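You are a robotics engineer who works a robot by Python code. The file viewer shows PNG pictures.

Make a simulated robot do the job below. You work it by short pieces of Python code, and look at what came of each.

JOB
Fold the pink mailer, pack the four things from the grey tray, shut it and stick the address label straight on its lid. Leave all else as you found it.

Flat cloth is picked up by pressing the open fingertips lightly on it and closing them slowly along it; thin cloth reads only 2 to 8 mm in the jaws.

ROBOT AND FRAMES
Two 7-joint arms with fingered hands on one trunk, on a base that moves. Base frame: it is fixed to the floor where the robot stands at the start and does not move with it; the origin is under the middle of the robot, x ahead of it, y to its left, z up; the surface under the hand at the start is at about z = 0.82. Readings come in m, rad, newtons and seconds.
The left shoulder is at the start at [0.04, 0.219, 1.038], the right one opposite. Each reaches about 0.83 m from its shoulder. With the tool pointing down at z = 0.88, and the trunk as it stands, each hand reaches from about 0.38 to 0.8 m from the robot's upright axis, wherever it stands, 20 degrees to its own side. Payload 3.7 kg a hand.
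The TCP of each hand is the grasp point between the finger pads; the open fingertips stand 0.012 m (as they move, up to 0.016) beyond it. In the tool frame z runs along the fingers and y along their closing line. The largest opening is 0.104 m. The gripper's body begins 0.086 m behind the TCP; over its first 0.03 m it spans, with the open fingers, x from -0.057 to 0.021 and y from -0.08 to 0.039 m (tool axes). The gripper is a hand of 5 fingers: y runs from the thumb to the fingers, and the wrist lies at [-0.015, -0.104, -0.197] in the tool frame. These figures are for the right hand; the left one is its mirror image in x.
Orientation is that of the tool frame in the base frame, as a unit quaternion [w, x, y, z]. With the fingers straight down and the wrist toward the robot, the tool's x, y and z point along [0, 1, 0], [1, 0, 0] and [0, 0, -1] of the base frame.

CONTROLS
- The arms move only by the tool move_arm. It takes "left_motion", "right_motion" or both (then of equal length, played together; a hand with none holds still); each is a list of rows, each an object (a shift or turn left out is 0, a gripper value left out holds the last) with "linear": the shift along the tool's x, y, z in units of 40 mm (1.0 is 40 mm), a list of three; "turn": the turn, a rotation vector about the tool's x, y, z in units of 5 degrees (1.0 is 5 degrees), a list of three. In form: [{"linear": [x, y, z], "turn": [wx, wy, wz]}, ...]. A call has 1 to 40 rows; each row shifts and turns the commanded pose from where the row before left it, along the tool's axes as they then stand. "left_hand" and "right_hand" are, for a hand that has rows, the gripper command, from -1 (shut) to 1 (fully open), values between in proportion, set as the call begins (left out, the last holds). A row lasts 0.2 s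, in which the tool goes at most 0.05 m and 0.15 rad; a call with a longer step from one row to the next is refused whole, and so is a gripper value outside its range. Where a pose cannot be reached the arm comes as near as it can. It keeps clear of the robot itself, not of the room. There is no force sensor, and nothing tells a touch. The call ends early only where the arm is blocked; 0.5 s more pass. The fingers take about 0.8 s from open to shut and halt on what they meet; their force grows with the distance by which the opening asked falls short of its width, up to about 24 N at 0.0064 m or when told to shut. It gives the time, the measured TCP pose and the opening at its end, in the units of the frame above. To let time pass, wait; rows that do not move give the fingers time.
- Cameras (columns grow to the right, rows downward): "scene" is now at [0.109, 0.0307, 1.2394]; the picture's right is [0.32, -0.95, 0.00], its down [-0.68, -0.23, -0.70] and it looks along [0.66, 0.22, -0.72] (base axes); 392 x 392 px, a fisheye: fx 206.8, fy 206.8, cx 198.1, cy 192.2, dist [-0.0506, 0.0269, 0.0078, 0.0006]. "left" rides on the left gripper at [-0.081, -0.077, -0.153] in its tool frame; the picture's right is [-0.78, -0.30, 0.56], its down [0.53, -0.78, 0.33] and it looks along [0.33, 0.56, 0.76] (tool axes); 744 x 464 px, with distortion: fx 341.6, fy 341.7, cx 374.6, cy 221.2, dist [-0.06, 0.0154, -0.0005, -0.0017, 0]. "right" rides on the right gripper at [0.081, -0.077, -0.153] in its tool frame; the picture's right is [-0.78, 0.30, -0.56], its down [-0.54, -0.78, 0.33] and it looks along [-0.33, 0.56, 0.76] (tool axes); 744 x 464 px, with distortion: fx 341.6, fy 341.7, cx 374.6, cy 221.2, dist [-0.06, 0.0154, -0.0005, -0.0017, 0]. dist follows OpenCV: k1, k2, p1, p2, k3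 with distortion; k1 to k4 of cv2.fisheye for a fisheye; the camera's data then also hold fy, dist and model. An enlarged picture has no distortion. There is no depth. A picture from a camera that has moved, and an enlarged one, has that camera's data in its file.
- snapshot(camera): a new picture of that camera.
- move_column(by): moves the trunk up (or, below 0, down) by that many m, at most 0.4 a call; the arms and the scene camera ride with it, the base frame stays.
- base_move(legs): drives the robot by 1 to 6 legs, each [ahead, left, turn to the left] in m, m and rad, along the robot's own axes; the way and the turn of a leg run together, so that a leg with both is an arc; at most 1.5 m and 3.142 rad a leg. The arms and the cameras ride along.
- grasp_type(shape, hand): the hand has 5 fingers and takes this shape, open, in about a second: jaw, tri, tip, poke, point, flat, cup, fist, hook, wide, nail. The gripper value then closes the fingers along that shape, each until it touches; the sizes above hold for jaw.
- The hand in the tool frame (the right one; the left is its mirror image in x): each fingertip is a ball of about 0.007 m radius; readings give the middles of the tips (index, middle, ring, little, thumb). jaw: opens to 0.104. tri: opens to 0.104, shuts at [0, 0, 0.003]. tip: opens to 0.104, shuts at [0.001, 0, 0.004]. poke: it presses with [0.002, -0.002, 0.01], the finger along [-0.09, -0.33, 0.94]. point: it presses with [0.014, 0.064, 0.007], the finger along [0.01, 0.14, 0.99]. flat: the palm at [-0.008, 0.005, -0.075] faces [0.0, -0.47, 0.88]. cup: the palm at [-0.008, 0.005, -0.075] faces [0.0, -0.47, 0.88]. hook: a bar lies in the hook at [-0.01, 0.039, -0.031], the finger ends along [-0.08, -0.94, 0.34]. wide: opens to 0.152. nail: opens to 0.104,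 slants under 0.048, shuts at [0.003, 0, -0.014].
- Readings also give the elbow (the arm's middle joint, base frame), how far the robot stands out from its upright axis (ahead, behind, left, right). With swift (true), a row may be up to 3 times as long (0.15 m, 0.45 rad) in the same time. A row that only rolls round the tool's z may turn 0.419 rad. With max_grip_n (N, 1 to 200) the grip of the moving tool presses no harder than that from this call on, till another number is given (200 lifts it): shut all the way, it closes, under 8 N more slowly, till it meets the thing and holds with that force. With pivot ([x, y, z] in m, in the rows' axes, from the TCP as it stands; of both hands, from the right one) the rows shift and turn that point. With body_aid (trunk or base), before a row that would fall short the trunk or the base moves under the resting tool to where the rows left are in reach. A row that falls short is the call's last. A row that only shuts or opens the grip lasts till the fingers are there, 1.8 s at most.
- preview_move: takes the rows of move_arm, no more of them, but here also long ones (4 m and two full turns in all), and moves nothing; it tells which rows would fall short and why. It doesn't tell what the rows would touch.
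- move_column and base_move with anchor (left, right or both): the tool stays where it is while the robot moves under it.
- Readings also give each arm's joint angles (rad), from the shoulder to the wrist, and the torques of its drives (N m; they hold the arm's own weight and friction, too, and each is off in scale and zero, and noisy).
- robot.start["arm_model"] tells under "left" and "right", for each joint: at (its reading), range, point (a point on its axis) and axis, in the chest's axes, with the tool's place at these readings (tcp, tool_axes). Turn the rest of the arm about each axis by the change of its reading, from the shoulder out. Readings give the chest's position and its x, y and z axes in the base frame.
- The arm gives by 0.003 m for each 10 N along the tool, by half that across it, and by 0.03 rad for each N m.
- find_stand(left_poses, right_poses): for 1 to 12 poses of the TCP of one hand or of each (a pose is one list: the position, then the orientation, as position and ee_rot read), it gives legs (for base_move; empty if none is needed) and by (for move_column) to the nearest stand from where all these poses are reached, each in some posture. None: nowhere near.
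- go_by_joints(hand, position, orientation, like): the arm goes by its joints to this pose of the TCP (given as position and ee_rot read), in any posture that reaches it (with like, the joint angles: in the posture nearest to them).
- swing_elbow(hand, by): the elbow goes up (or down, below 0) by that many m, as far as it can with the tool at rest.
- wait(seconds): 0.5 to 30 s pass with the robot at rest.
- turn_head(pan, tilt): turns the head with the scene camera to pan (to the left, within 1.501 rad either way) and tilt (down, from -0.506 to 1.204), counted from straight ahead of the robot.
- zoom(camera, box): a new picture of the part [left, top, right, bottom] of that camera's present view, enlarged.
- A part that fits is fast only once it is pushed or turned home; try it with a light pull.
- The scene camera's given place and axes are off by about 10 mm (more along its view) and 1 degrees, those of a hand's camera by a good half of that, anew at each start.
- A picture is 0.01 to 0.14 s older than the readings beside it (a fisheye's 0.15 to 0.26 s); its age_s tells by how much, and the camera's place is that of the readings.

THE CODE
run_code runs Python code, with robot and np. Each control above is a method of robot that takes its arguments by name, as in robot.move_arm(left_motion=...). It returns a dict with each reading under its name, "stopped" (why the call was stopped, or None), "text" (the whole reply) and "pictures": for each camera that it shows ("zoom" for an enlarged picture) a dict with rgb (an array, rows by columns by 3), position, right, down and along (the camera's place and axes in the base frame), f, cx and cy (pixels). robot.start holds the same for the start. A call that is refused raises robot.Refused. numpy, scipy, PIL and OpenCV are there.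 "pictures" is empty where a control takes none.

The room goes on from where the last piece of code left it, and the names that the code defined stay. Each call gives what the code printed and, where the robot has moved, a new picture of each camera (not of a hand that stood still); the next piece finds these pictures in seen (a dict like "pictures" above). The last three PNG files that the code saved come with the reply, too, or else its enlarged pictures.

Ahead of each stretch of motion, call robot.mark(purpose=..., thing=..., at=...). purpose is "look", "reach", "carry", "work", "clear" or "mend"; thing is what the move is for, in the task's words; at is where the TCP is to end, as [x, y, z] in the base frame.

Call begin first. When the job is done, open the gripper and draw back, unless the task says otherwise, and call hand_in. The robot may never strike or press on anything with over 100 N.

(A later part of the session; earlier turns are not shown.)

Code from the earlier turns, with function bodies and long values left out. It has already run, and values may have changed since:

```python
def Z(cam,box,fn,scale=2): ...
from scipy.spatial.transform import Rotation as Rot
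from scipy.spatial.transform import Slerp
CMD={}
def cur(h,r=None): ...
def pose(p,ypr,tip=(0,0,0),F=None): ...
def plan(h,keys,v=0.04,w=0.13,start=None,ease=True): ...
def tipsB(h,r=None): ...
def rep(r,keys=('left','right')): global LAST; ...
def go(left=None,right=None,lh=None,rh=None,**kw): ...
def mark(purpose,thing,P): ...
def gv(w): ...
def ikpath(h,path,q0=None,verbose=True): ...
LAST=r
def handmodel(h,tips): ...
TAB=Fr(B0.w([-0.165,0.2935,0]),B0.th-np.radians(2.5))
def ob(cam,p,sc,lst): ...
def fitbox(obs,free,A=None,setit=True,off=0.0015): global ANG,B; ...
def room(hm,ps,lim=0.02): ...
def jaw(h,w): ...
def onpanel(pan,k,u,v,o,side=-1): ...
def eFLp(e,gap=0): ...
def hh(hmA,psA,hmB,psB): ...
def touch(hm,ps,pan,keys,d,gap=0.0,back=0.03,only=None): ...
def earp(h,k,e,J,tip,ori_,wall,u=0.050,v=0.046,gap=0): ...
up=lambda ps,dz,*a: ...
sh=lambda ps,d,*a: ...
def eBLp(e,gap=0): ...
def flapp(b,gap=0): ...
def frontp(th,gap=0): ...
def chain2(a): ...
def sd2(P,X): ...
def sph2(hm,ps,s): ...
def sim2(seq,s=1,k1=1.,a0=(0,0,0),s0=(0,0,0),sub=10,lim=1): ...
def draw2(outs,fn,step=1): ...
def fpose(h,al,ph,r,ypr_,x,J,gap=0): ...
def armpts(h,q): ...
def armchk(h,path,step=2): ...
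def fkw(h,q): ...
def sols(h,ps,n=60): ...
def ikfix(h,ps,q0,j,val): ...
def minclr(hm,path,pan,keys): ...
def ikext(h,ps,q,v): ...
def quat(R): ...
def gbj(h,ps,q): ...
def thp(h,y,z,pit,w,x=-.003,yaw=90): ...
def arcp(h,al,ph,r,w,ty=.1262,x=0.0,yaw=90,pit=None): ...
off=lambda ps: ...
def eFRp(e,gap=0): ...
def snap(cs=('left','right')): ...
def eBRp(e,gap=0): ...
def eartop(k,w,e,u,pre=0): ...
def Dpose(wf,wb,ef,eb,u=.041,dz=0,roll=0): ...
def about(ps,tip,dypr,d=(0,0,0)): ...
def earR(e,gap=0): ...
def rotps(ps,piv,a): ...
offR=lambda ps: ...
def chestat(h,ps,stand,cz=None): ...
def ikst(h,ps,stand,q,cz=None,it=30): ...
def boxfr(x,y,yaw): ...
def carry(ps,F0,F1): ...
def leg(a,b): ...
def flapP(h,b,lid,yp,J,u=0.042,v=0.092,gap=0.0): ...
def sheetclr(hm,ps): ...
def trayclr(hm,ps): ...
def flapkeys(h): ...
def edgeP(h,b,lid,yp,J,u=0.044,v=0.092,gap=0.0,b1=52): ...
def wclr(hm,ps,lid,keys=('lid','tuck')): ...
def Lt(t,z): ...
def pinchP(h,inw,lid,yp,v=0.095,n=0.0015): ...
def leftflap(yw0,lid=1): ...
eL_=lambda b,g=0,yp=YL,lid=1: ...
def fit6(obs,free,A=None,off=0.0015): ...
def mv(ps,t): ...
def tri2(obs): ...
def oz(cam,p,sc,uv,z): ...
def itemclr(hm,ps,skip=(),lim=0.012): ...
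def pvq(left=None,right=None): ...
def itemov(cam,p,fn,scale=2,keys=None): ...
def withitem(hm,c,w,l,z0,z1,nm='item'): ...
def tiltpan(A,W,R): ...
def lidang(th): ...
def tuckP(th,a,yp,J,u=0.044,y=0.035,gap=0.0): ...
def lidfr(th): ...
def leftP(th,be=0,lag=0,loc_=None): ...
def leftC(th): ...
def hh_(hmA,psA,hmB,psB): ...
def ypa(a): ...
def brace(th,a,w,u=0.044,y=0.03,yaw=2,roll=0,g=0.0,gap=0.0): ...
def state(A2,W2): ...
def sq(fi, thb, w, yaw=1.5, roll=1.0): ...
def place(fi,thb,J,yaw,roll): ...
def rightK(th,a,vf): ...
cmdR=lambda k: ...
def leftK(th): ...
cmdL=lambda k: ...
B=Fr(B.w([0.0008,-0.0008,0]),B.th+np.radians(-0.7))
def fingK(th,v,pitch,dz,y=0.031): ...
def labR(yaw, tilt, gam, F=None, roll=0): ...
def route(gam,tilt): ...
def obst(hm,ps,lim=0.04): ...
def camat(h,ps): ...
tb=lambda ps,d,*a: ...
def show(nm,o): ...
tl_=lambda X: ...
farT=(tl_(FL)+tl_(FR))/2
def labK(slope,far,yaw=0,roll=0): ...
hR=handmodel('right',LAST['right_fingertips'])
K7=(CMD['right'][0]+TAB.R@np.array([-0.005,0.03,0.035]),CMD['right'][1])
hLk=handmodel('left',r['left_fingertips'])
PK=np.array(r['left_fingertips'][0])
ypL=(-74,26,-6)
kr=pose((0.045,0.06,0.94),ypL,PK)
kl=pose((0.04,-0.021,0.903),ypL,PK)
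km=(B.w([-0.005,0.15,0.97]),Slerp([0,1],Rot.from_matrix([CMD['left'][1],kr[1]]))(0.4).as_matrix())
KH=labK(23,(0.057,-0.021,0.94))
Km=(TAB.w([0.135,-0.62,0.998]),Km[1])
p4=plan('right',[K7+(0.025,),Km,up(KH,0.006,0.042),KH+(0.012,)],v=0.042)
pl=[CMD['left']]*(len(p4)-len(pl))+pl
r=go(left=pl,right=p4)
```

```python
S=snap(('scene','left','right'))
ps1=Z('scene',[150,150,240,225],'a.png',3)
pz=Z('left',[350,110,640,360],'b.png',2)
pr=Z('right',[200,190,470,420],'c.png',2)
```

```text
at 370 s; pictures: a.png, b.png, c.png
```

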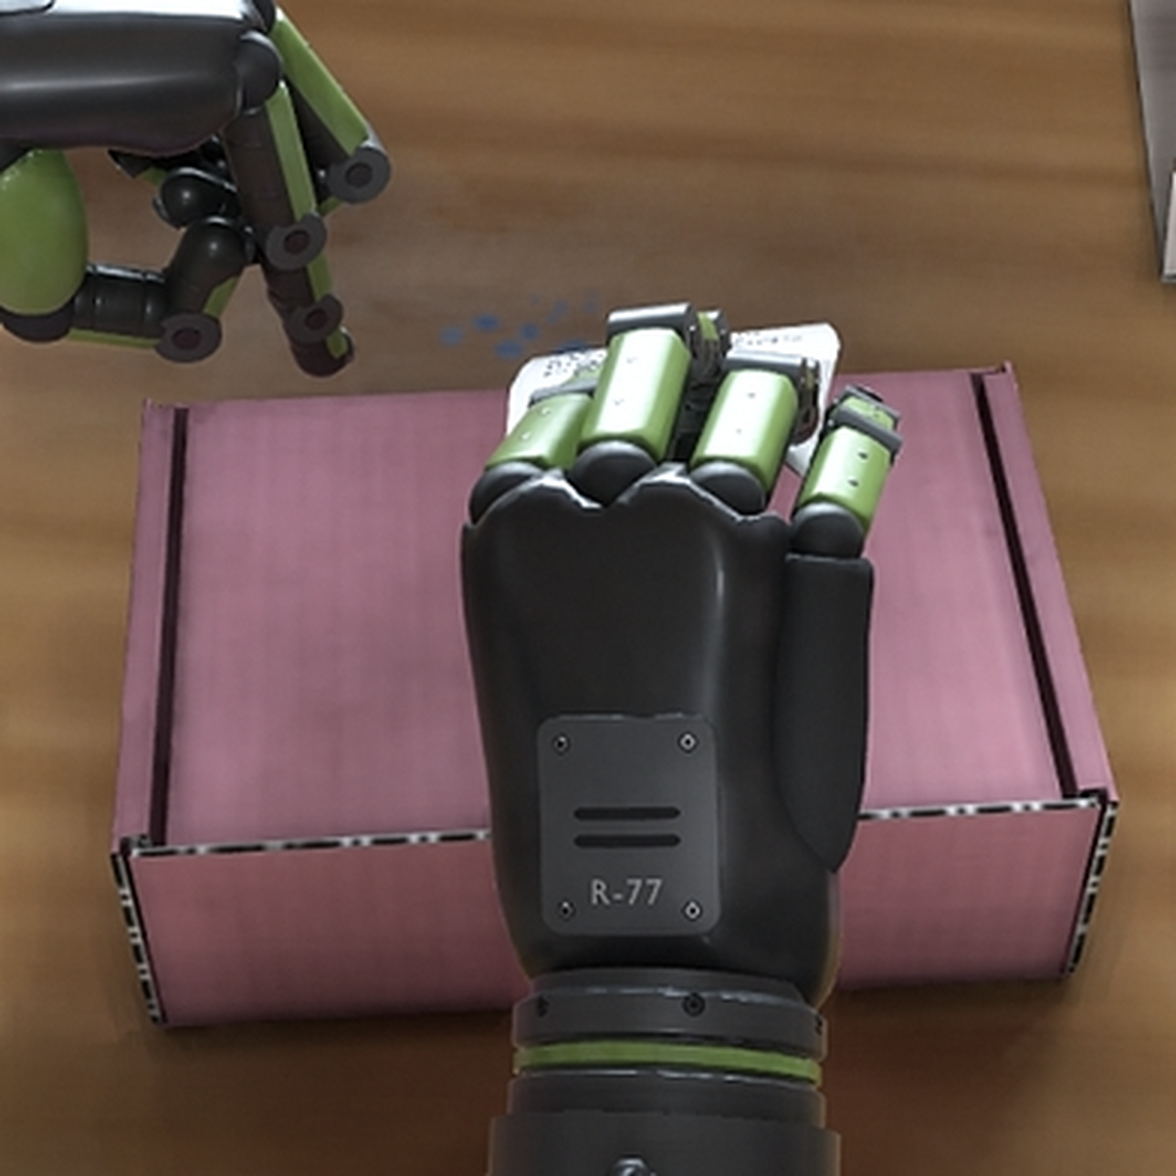

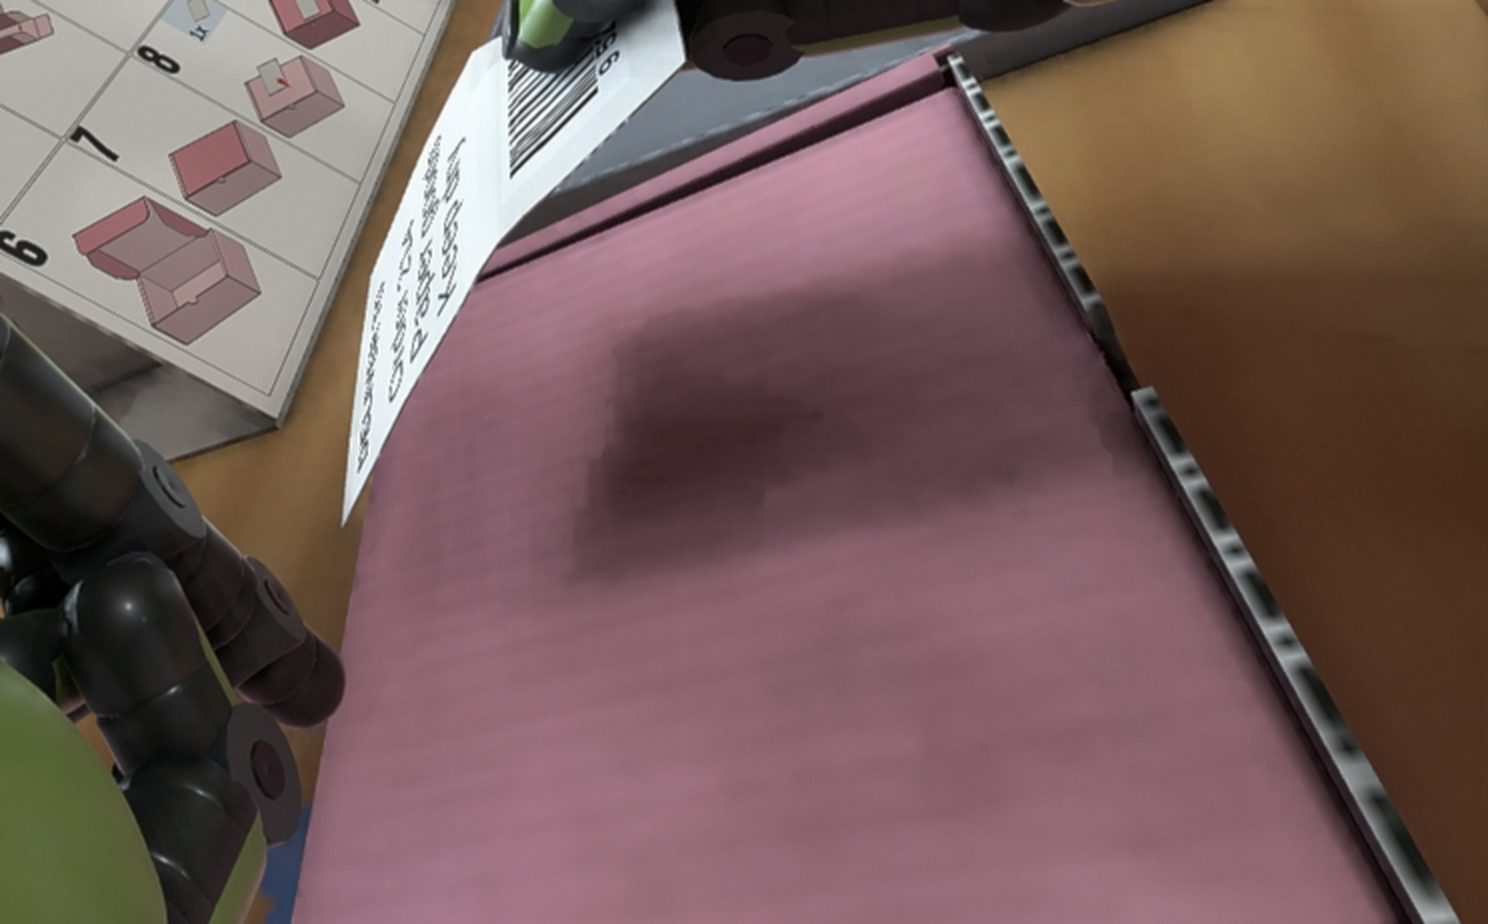

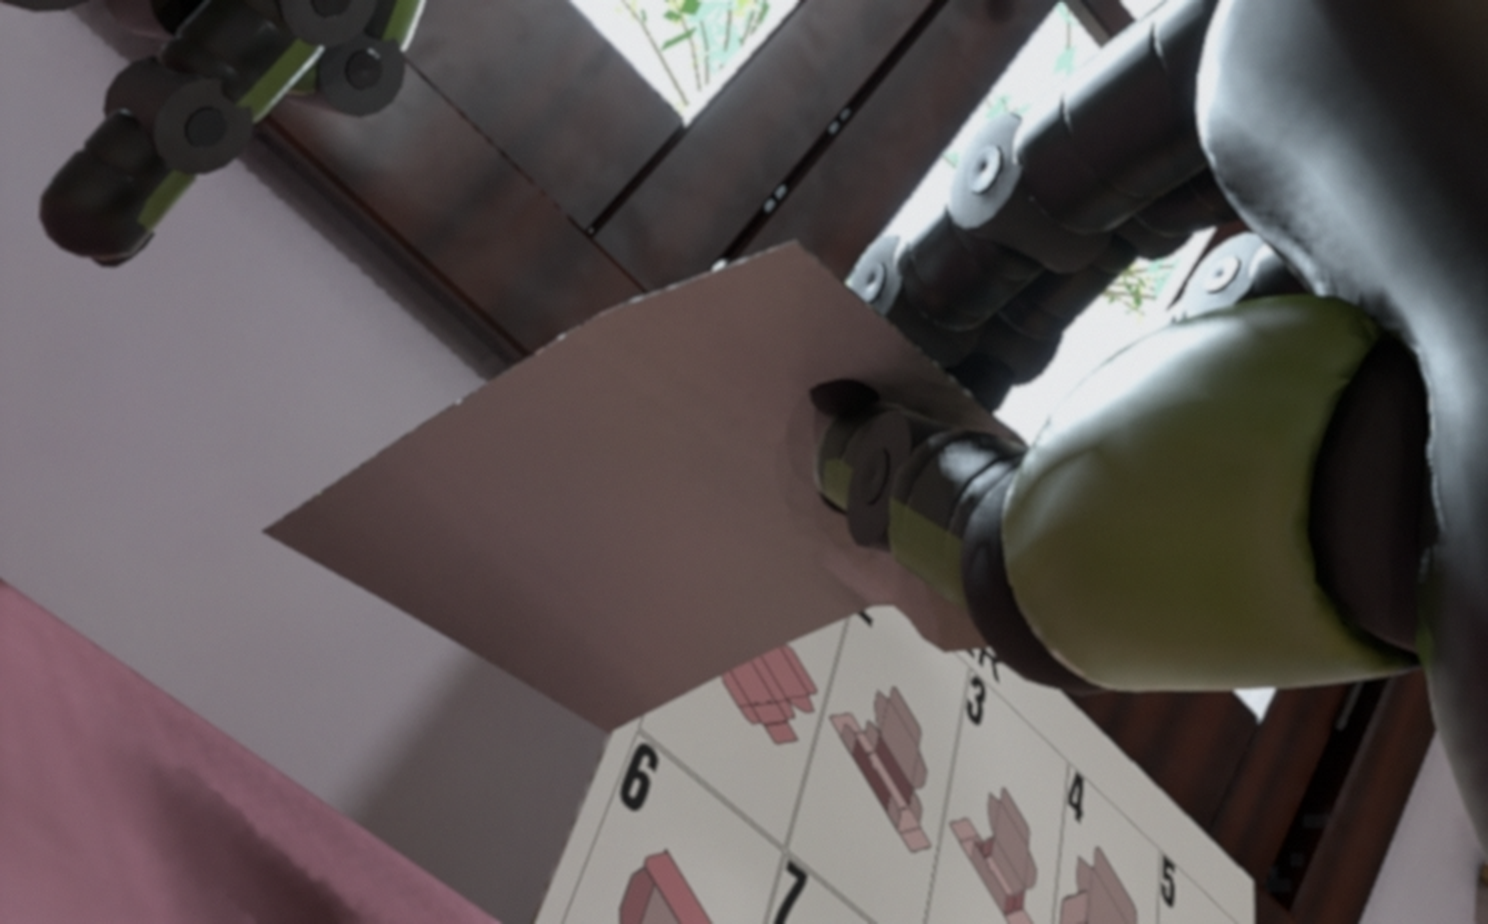

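```python
Pc,Rc=cur('right')
def show(nm,o):
    X,e=tri2(o);print(nm,B.l(X).round(4),'tool',(Rc.T@(X-Pc)).round(4),'%.4f'%e);return X
aFL=show('FL',[('right',pr,2,(263,531)),('scene',ps1,3,(527,359)),('left',pz,2,(343,526))])
aFR=show('FR',[('right',pr,2,(611,734)),('scene',ps1,3,(832,324)),('left',pz,2,(372,270))])
aNL=show('NL',[('right',pr,2,(795,240)),('left',pz,2,(686,60))])
for nm,o in [('rs',[0,1]),('rl',[0,2]),('sl',[1,2])]:
    A_=[('right',pr,2,(263,531)),('scene',ps1,3,(527,359)),('left',pz,2,(343,526))];B_=[('right',pr,2,(611,734)),('scene',ps1,3,(832,324)),('left',pz,2,(372,270))]
    a_=B.l(tri2([A_[i] for i in o])[0]);b_=B.l(tri2([B_[i] for i in o])[0]);d_=a_-b_
    print(nm,a_.round(4),b_.round(4),'len %.4f yaw %.1f roll %.1f'%(np.linalg.norm(d_),np.degrees(np.arctan2(-d_[0],d_[1])),np.degrees(np.arctan2(d_[2],d_[1]))))
d_=B.l(aFL)-B.l(aNL);print('left edge yaw',np.degrees(np.arctan2(d_[1],d_[0])),np.linalg.norm(d_))
obs=ob('scene',ps1,3,[((111,852),'oL',(.0725,-.075,-.0015)),((1118,800),'oR',(.0725,-.075,-.0015)),((153,1022),'oL',(0,-.075,-.0015)),((1076,975),'oR',(0,-.075,-.0015)),((143,398),'oL',(.0725,.075,-.0015)),((1013,363),'oR',(.0725,.075,-.0015))])
fitbox(obs,['x','y','th'],setit=False)
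obs=ob('left',S['left'],1,[((555,123),'oR',(.0725,-.075,-.0015)),((709,408),'oL',(.0725,-.075,-.0015)),((358,436),'oL',(.0725,.075,-.0015))])
fitbox(obs,['x','y','th'],setit=False)
```

```text
FL [0.0514 0.0147 0.9259] tool [ 0.0593 -0.0321  0.0779] 0.0019
FR [ 0.0505 -0.0617  0.9345] tool [-0.0153 -0.0373  0.0961] 0.0007
NL [-0.0417  0.0229  0.9844] tool [ 0.0327  0.004  -0.0228] 0.0013
rs [0.0506 0.0145 0.9265] [ 0.0501 -0.0617  0.935 ] len 0.0768 yaw -0.4 roll -6.4
rl [0.0521 0.0133 0.9252] [ 0.0503 -0.0618  0.9344] len 0.0757 yaw -1.3 roll -7.0
sl [0.0513 0.016  0.9263] [ 0.051  -0.0616  0.9341] len 0.0780 yaw -0.3 roll -5.7
left edge yaw -5.039128607486666 0.1102398063532522
{'x': 1.1, 'y': 0.8, 'th': -0.2} res [1.4 1.  1.4 1.2 0.7 1.2]
{'x': -1.8, 'y': -1.7, 'th': -0.2} res [3.7 1.  0.2]
at 370 s; pictures: none, as the robot has not moved
```

```python
farT=Rc.T@((aFL+aFR)/2-Pc);eP=Pc-CMD['right'][0];eR=Rc@CMD['right'][1].T
R1=B.R@Rot.from_euler('z',0.8,degrees=True).as_matrix()@Rot.from_euler('x',6.3,degrees=True).as_matrix()@B.R.T@Rc
kA=(B.w([0.057,-0.021,0.9035])-R1@farT,R1);print(B.l(kA[0]),obst(hR,kA))
for dp in (0,4,8):
    R2=B.R@Rot.from_euler('y',dp,degrees=True).as_matrix()@B.R.T@R1;k=(B.w([-0.0375,B.l(kA[0])[1],0.927]),R2);print(dp,obst(hR,k))
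cA=(kA[0]-eP,eR.T@kA[1]);pA=plan('right',[cA],v=0.008,w=0.04)
print(len(pA),pvq(right=pA))
mark('carry','address label',B.w([-0.0375,-0.016,0.927]))
r=go(right=pA)
```

```text
[-0.0224 -0.0195  0.9578]  thumbP/box:32
0  wrist/table:38 thumbM/box:5
4  thumbM/box:6
8  thumbM/box:8
5 every row is in reach
t 371.8 stopped None
  right [-0.0244 -0.0178  0.956 ] [ 18.1  76.4 -31.4] w 0.0 jaw err mm [-0.5  1.6  0.2] rot [-0.2 -0.   0. ] 
    q [0.871, 0.246, -1.752, 1.588, -1.133, -1.723, 1.682] tq [11.94, -1.68, 6.11, 3.82, -0.77, -0.04, 0.06]
at 372 s; pictures: scene, right
```

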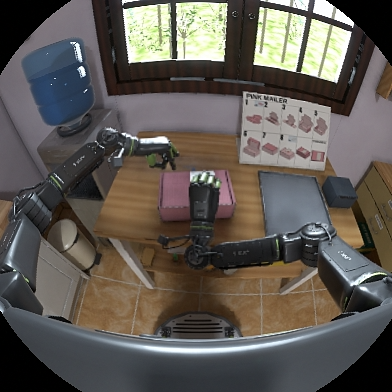

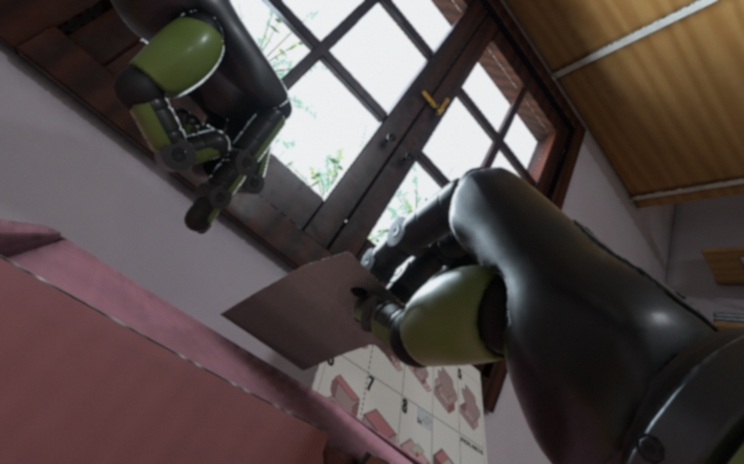

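```python
S=snap(('scene','left','right'))
ps1=Z('scene',[150,150,240,225],'a.png',3)
pz=Z('left',[350,110,640,360],'b.png',2)
pr=Z('right',[200,190,470,420],'c.png',2)
```

```text
at 372 s; pictures: a.png, b.png, c.png
```

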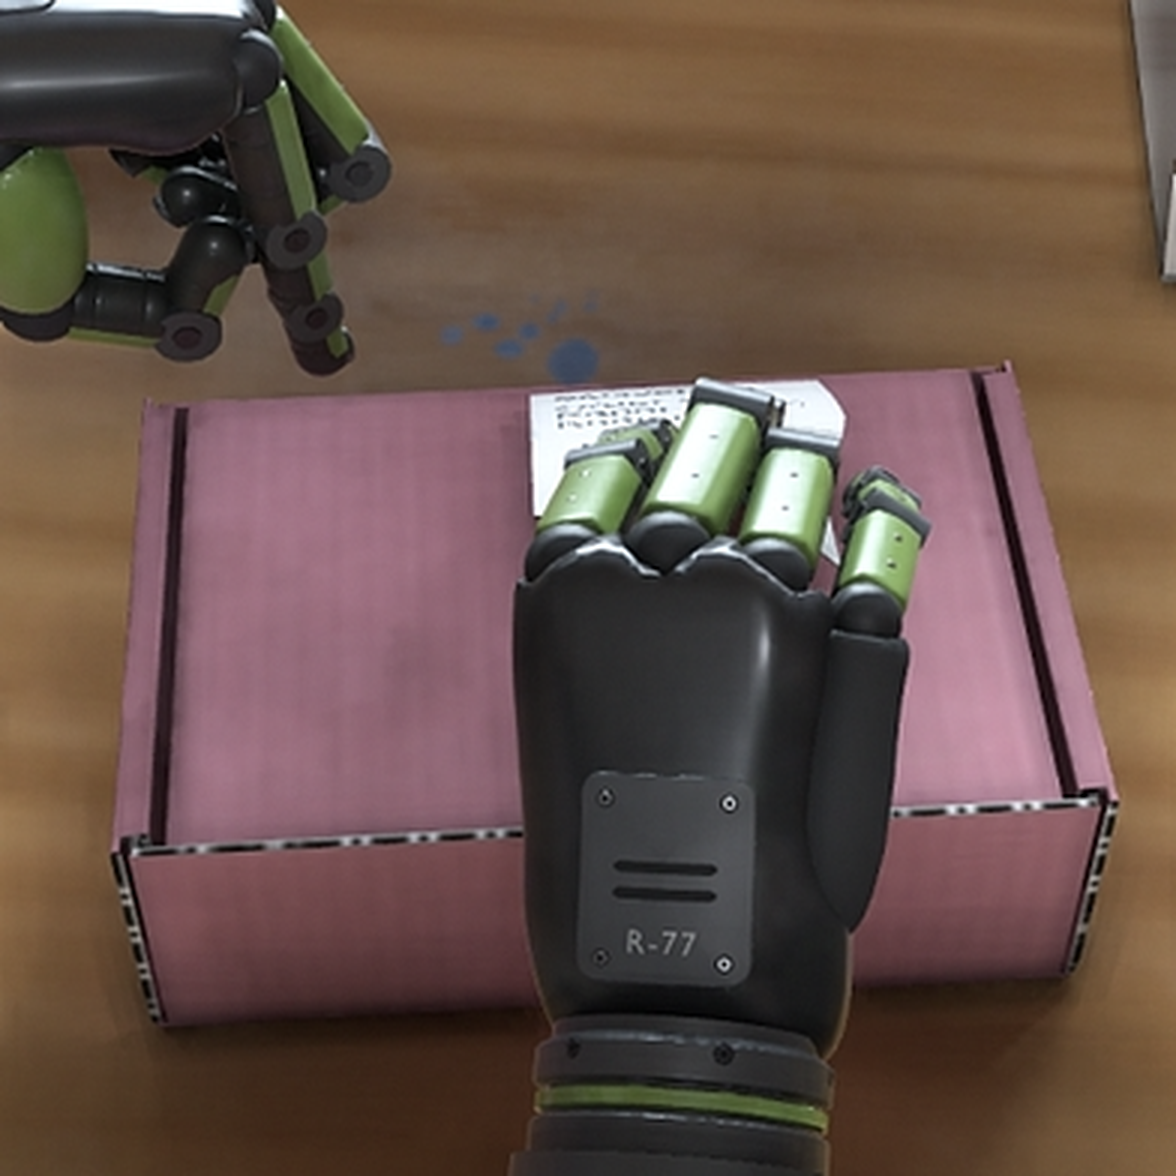

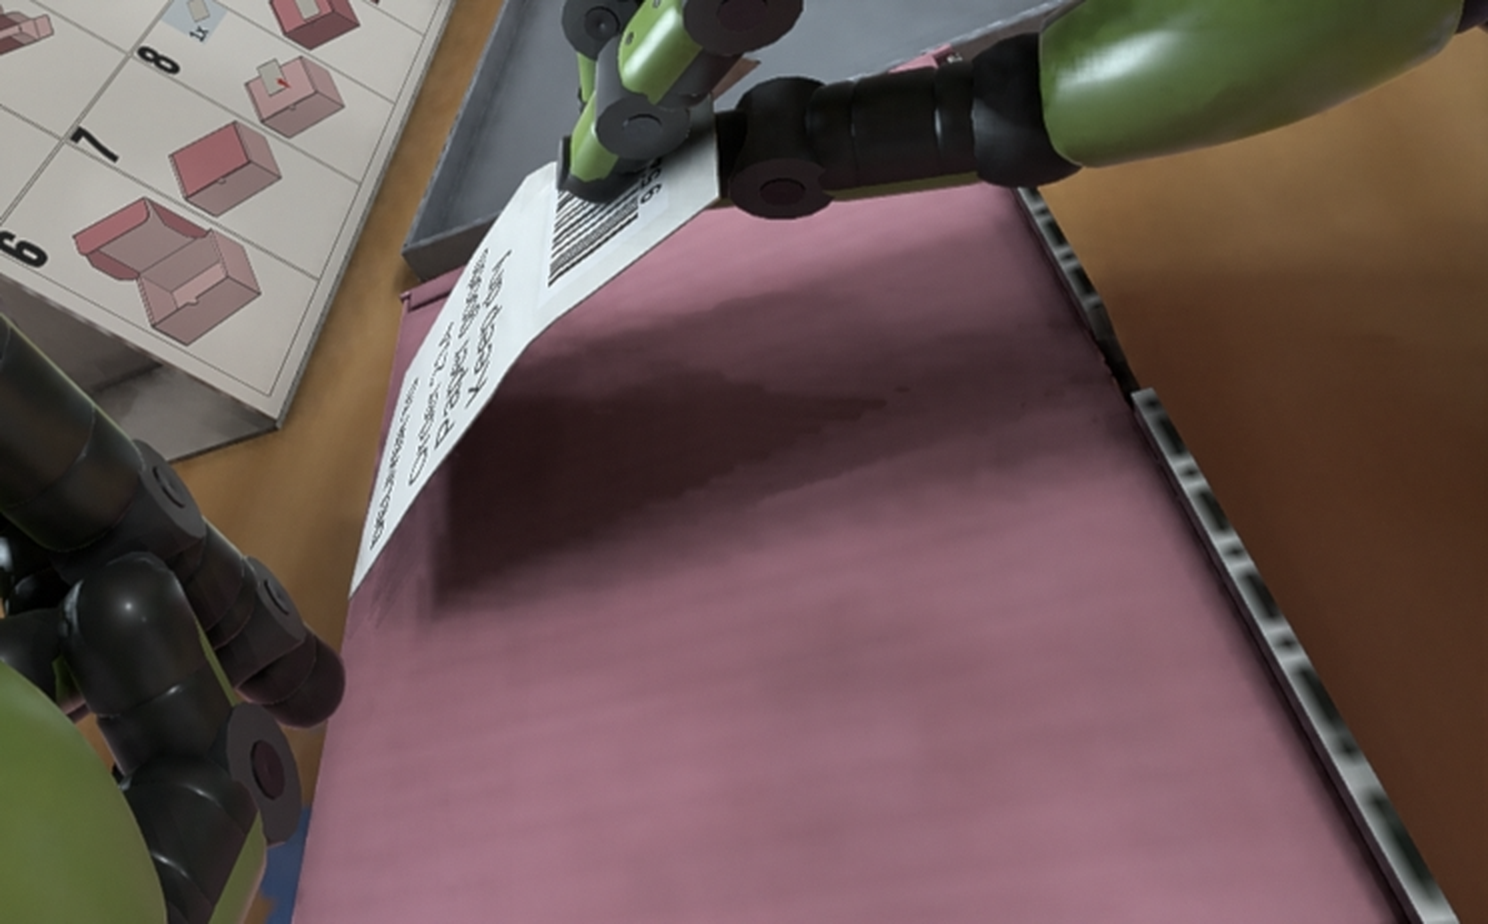

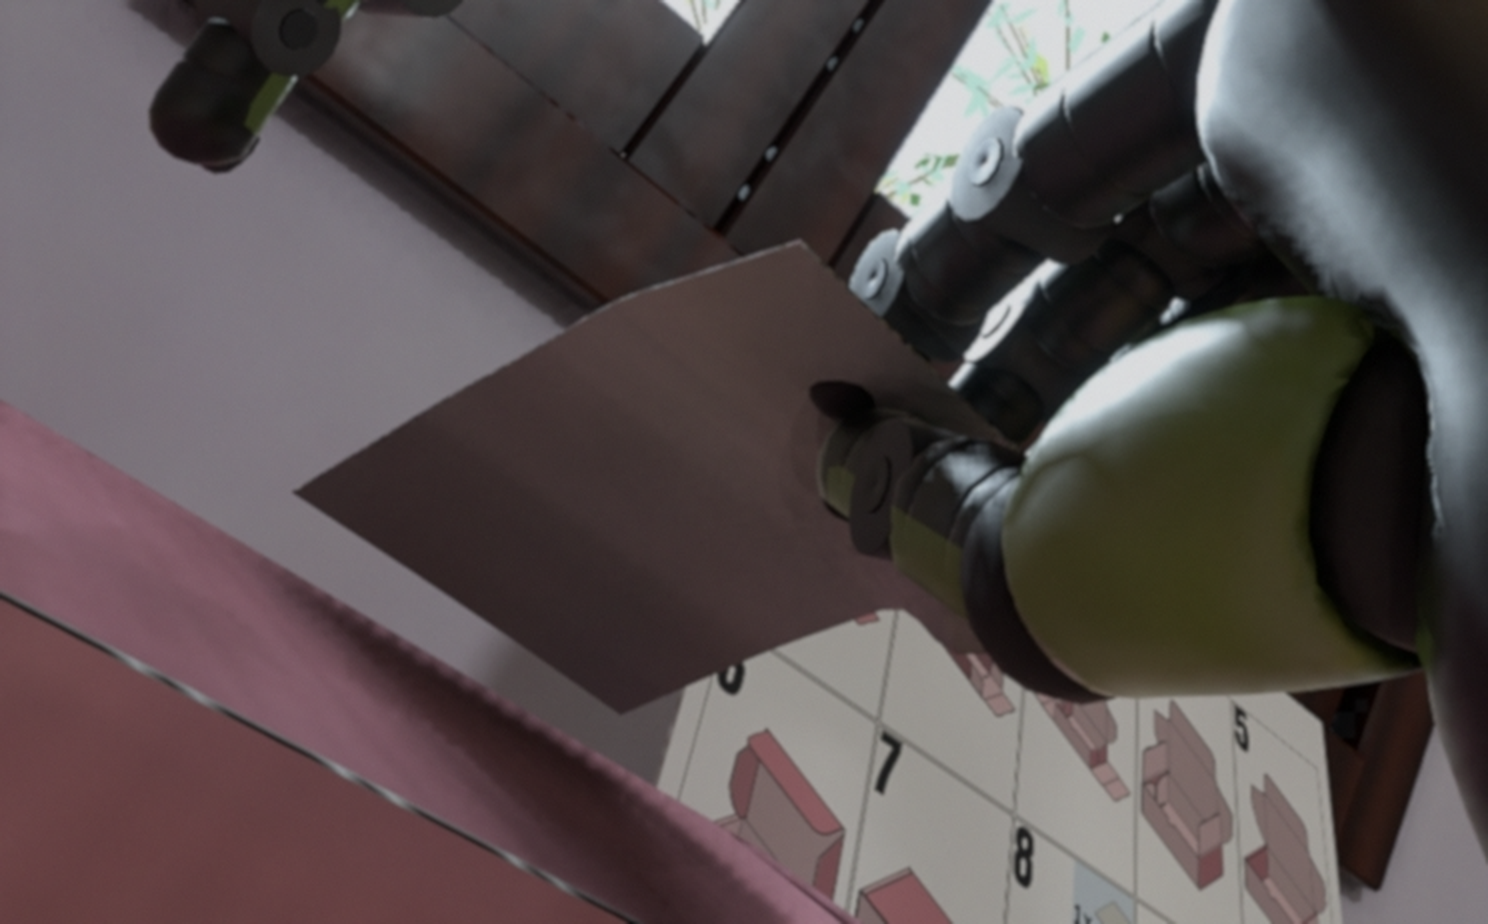

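```python
Pc,Rc=cur('right')
aFL=show('FL',[('right',pr,2,(293,492)),('scene',ps1,3,(530,395)),('left',pz,2,(350,598))])
aFR=show('FR',[('right',pr,2,(620,715)),('scene',ps1,3,(819,381)),('left',pz,2,(405,375))])
aNL=show('NL',[('right',pr,2,(801,240)),('left',pz,2,(719,200))])
d_=B.l(aFL)-B.l(aFR);print('len %.4f yaw %.1f roll %.1f'%(np.linalg.norm(d_),np.degrees(np.arctan2(-d_[0],d_[1])),np.degrees(np.arctan2(d_[2],d_[1]))))
d_=B.l(aFL)-B.l(aNL);print('left edge yaw',np.degrees(np.arctan2(d_[1],d_[0])),np.linalg.norm(d_))
print(tipsB('right').round(4));print(np.array(LAST['right_fingertips']))
```

```text
FL [0.0606 0.0156 0.907 ] tool [ 0.0567 -0.0261  0.0828] 0.0014
FR [ 0.0605 -0.061   0.9046] tool [-0.0173 -0.0341  0.1013] 0.0009
NL [-0.0366  0.0189  0.9607] tool [ 0.0323  0.0046 -0.0212] 0.0008
len 0.0767 yaw -0.1 roll 1.8
left edge yaw -1.9297067957342455 0.11107755146513153
[[-0.0183 -0.0113  0.9576]
 [-0.0239 -0.0305  0.9591]
 [-0.0321 -0.0425  0.9571]
 [-0.0448 -0.0561  0.9651]
 [-0.0247 -0.0189  0.9484]]
[[ 0.0074  0.0034  0.004 ]
 [-0.0126  0.0022  0.0029]
 [-0.0257 -0.0025 -0.0017]
 [-0.0426  0.0015 -0.0121]
 [-0.0002 -0.0075  0.0015]]
at 372 s; pictures: none, as the robot has not moved
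```

```python
eP=Pc-CMD['right'][0];eR=Rc@CMD['right'][1].T
y0=B.l(Pc)[1]+0.0012-0.001
def rk(x,z,f):
    R=B.R@Rot.from_euler('z',0.7*min(1,2*f),degrees=True).as_matrix()@Rot.from_euler('x',-1.2*min(1,2*f),degrees=True).as_matrix()@B.R.T@Rc
    return (B.w([x,y0,z])-eP,eR.T@R)
Rr=[rk(-0.0262,0.952,0.25),rk(-0.028,0.9455,0.5),rk(-0.0325,0.938,0.7),rk(-0.036,0.931,0.9),rk(-0.0372,0.928,1)]
eL=cur('left')[0]-CMD['left'][0];eL[2]=0
lk=lambda x,y,z:(lambda k:(k[0]-eL,k[1]))(pose((x,y,z),ypL,PK))
Ll=[lk(0.045,0.052,0.94),lk(0.045,0.032,0.94),lk(0.045,0.008,0.938),lk(0.044,-0.012,0.933),lk(0.043,-0.021,0.923),lk(0.043,-0.022,0.911),lk(0.043,-0.022,0.902),lk(0.043,-0.022,0.898)]
Rr+= [Rr[-1]]*3
for a_,b_ in zip(Ll,Rr): print(hh_(hR,b_,hLk,a_),obst(hR,b_,0.02))
print(pvq(left=Ll,right=Rr))
mark('carry','address label',Rr[-1][0])
r=go(left=Ll,right=Rr)
print(tipsB('left')[0],tipsB('right')[[0,4]])
```

```text
index/indexM 79 
index/indexM 68  thumbP/box:19
index/thumbM 61  thumbP/box:12
index/thumbM 52  thumbP/box:7
index/thumbM 47  thumbP/box:5
index/thumbM 47  thumbP/box:5
index/thumbM 48  thumbP/box:5
index/thumbM 49  thumbP/box:5
every row is in reach
t 373.7 stopped None
  left [ 0.0434 -0.014   0.9045] [-74.1  26.4  -6.1] w 0.0002 poke err mm [-2.   1.7  4.4] rot [-0.4 -0.  -0.2] 
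    q [1.087, 0.401, -1.19, 1.058, -1.054, 0.798, 2.056] tq [13.8, 1.87, 4.88, 2.12, 0.17, -0.48, -0.29]
  right [-0.0367 -0.0176  0.9266] [ 22.1  75.8 -34.5] w 0.0 jaw err mm [-0.   1.6 -1.2] rot [0.2 0.2 0.3] 
    q [0.822, 0.244, -1.782, 1.543, -1.176, -1.724, 1.723] tq [12.17, -2.19, 5.81, 4.01, -1.02, -0.14, 0.16]
[ 0.041  -0.0146  0.9014] [[-0.0304 -0.0111  0.9278]
 [-0.0355 -0.0184  0.9187]]
at 374 s; pictures: scene, right, left
```

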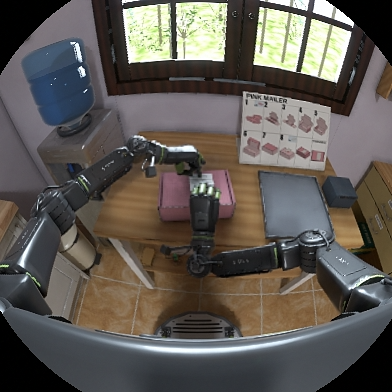

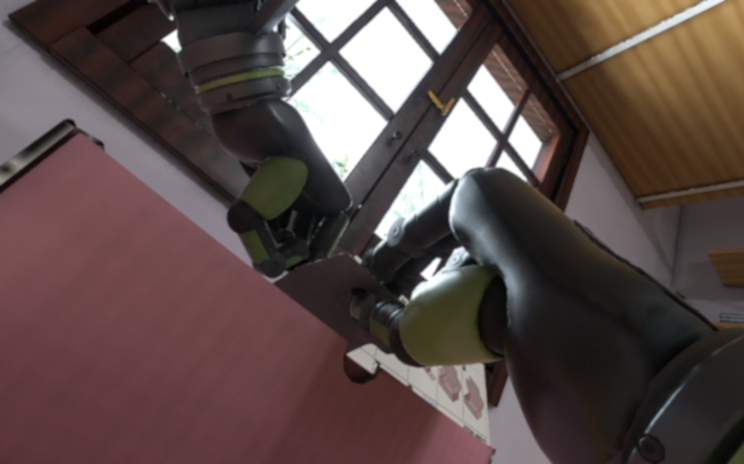

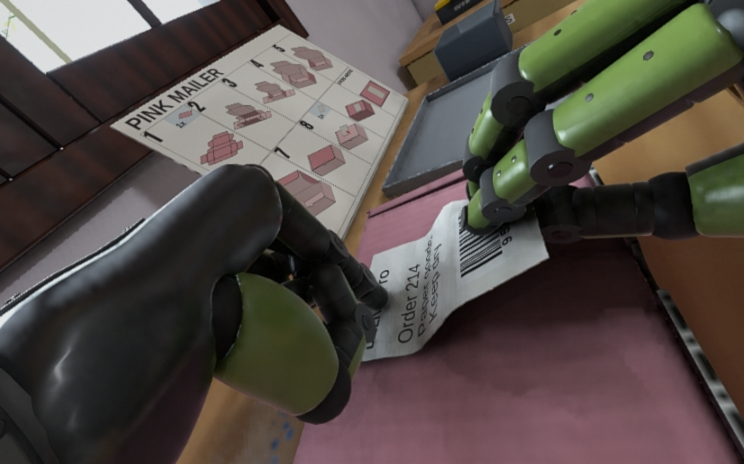

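```python
S=snap(('scene','left','right'))
ps1=Z('scene',[150,150,240,225],'a.png',3)
pz=Z('left',[330,160,620,410],'b.png',2)
pr=Z('right',[200,190,470,420],'c.png',2)
```

```text
at 374 s; pictures: a.png, b.png, c.png
```

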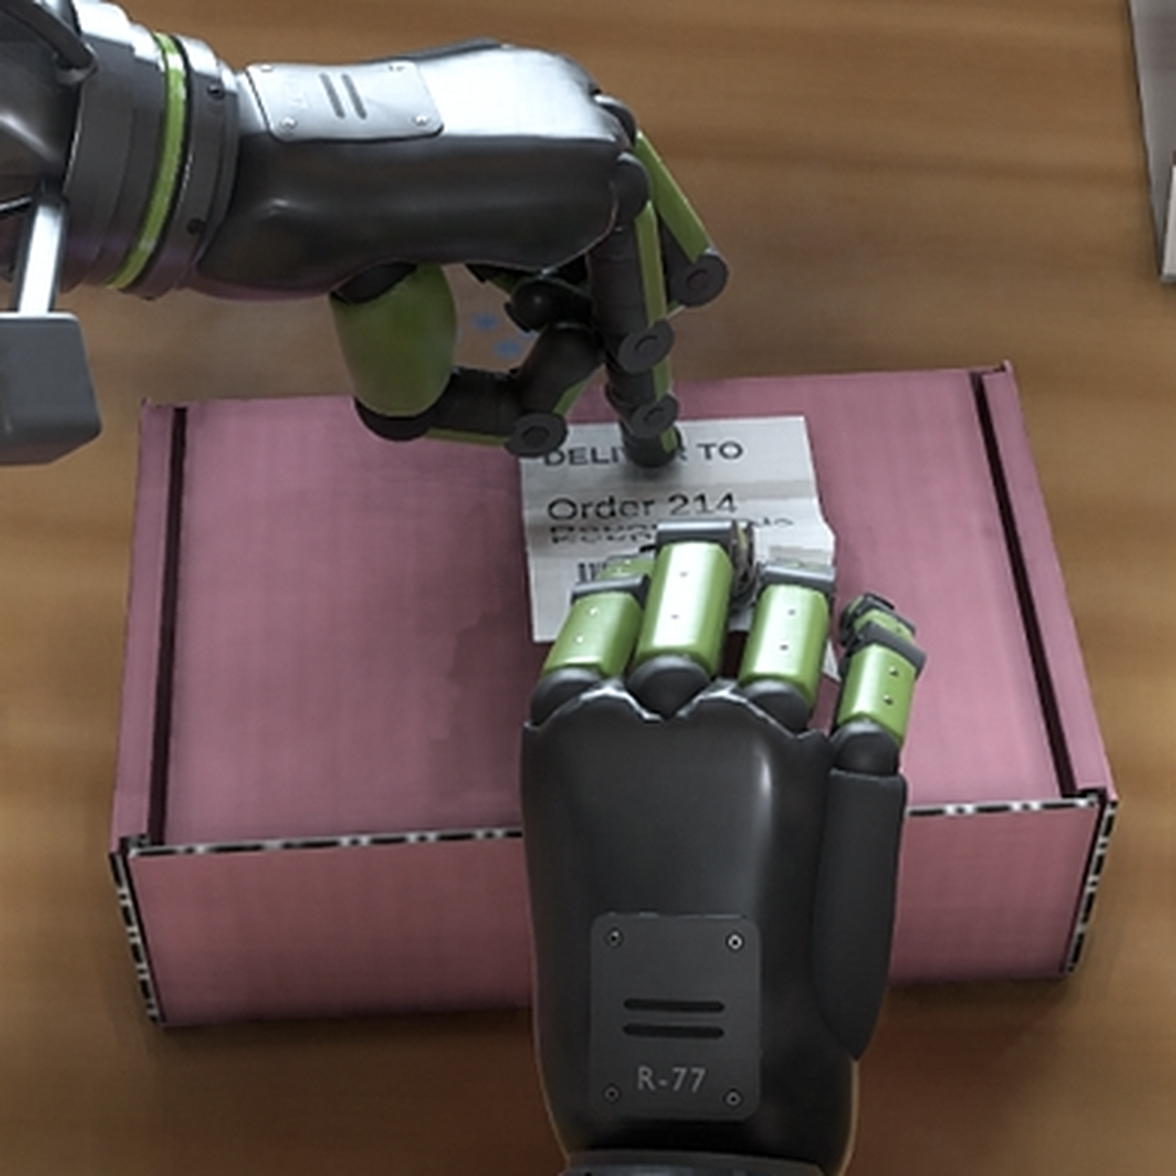

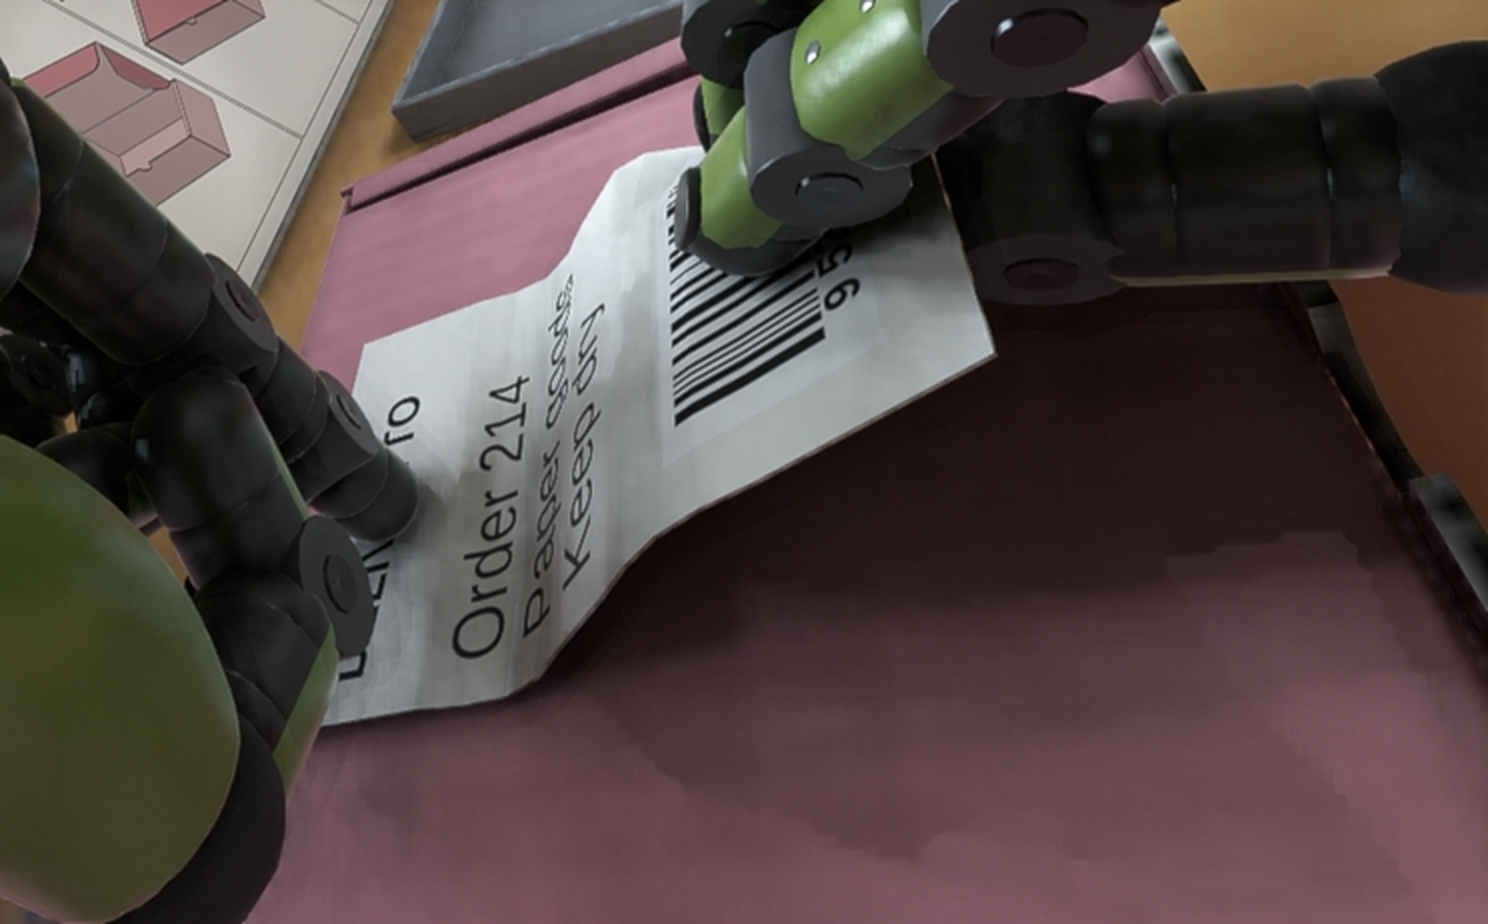

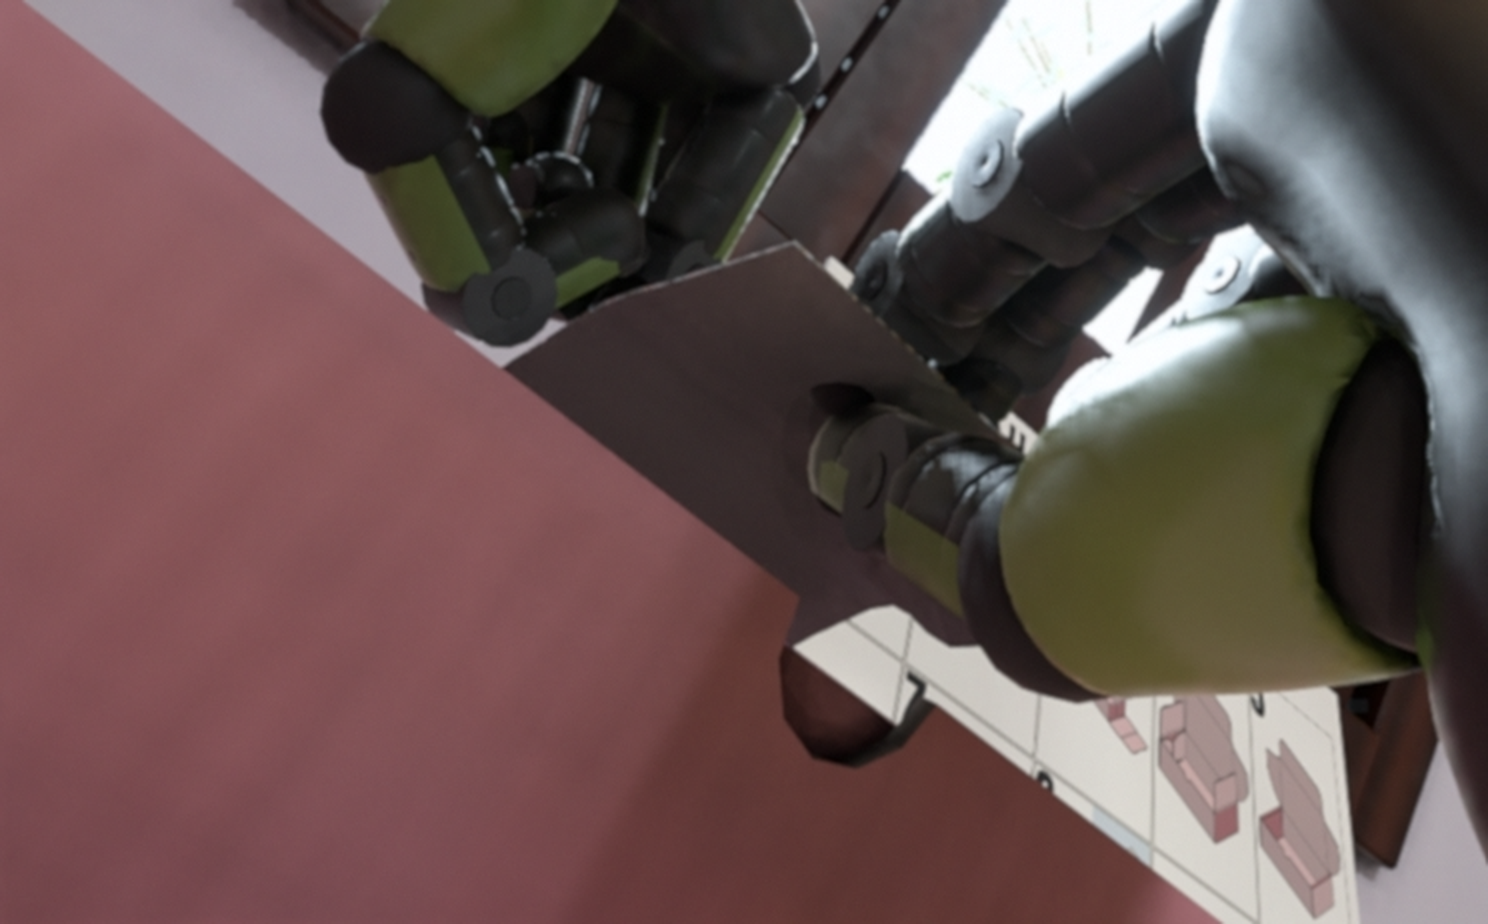

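```python
for nm,cam,p,sc,uvs in [('far edge','scene',ps1,3,[(682,421),(804,416)]),('right edge','scene',ps1,3,[(818,495),(804,416)]),('left edge','scene',ps1,3,[(523,515),(519,458)]),
   ('right edge L','left',pz,2,[(500,297),(364,345)]),('left edge L','left',pz,2,[(490,701),(326,724)]),('lid right edge L','left',pz,2,[(690,76),(352,210)]),('lid back','scene',ps1,3,[(190,406),(968,372)]),('lid right','scene',ps1,3,[(1060,795),(970,373)])]:
    a_,b_=[B.l(oz(cam,p,sc,uv,0.8955)) for uv in uvs];d_=b_-a_;print(nm,a_.round(4),b_.round(4),'%.1f'%np.degrees(np.arctan2(d_[1],d_[0])))
```

```text
far edge [ 0.0582 -0.0251  0.8955] [ 0.058  -0.0577  0.8955] -90.4
right edge [ 0.0286 -0.058   0.8955] [ 0.058  -0.0577  0.8955] 0.5
left edge [0.0264 0.0186 0.8955] [0.0472 0.0187 0.8955] 0.3
right edge L [ 0.0262 -0.0575  0.8955] [ 0.0553 -0.0581  0.8955] -1.2
left edge L [0.02   0.0178 0.8955] [0.0456 0.0168 0.8955] -2.4
lid right edge L [-0.01   -0.1001  0.8955] [ 0.0685 -0.1049  0.8955] -3.5
lid back [0.0725 0.1055 0.8955] [ 0.0722 -0.1041  0.8955] -90.1
lid right [-0.0728 -0.103   0.8955] [ 0.0717 -0.1046  0.8955] -0.6
at 374 s; pictures: none, as the robot has not moved
```

```python
c=CMD['right'];h14=handmodel('right',jaw('right',0.014))
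pth=[sh(c,(0,0,0.002)),sh(c,(-0.006,0,0.005)),sh(c,(-0.02,0,0.007)),sh(c,(-0.04,0,0.009)),sh(c,(-0.06,-0.004,0.014)),sh(c,(-0.07,-0.008,0.018))]
for k in [c]+pth: print(obst(h14,k,0.02))
print(pvq(right=pth))
mark('clear','address label',pth[-1][0])
r=go(right=pth,rh=gv(0.014))
```

```text
thumbM/box:-2
 thumbM/box:0
 thumbM/box:3
 thumbM/box:5
 thumb/box:16


every row is in reach
t 376.0 stopped None
  right [-0.1059 -0.0266  0.9466] [ 22.   76.  -34.5] w 0.0142 jaw err mm [0.8 0.6 0.8] rot [0.2 0.  0.2] 
    q [0.641, 0.339, -1.682, 1.794, -1.389, -1.717, 1.524] tq [8.22, -1.53, 4.6, 5.06, -0.88, 0.07, 0.05]
at 376 s; pictures: scene, right
```

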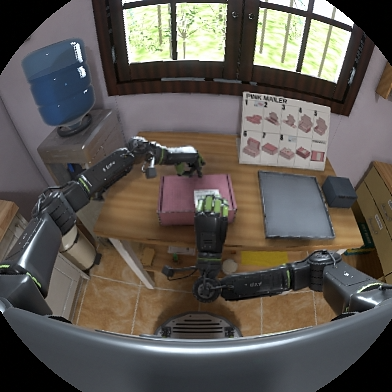

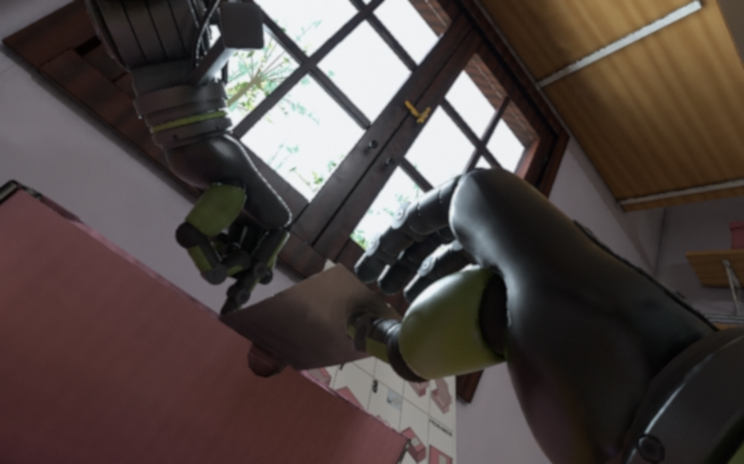

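```python
ps1=Z('scene',[150,150,240,225],'a.png',3)
pz=Z('left',[330,160,620,410],'b.png',2)
```

```text
at 376 s; pictures: a.png, b.png
```

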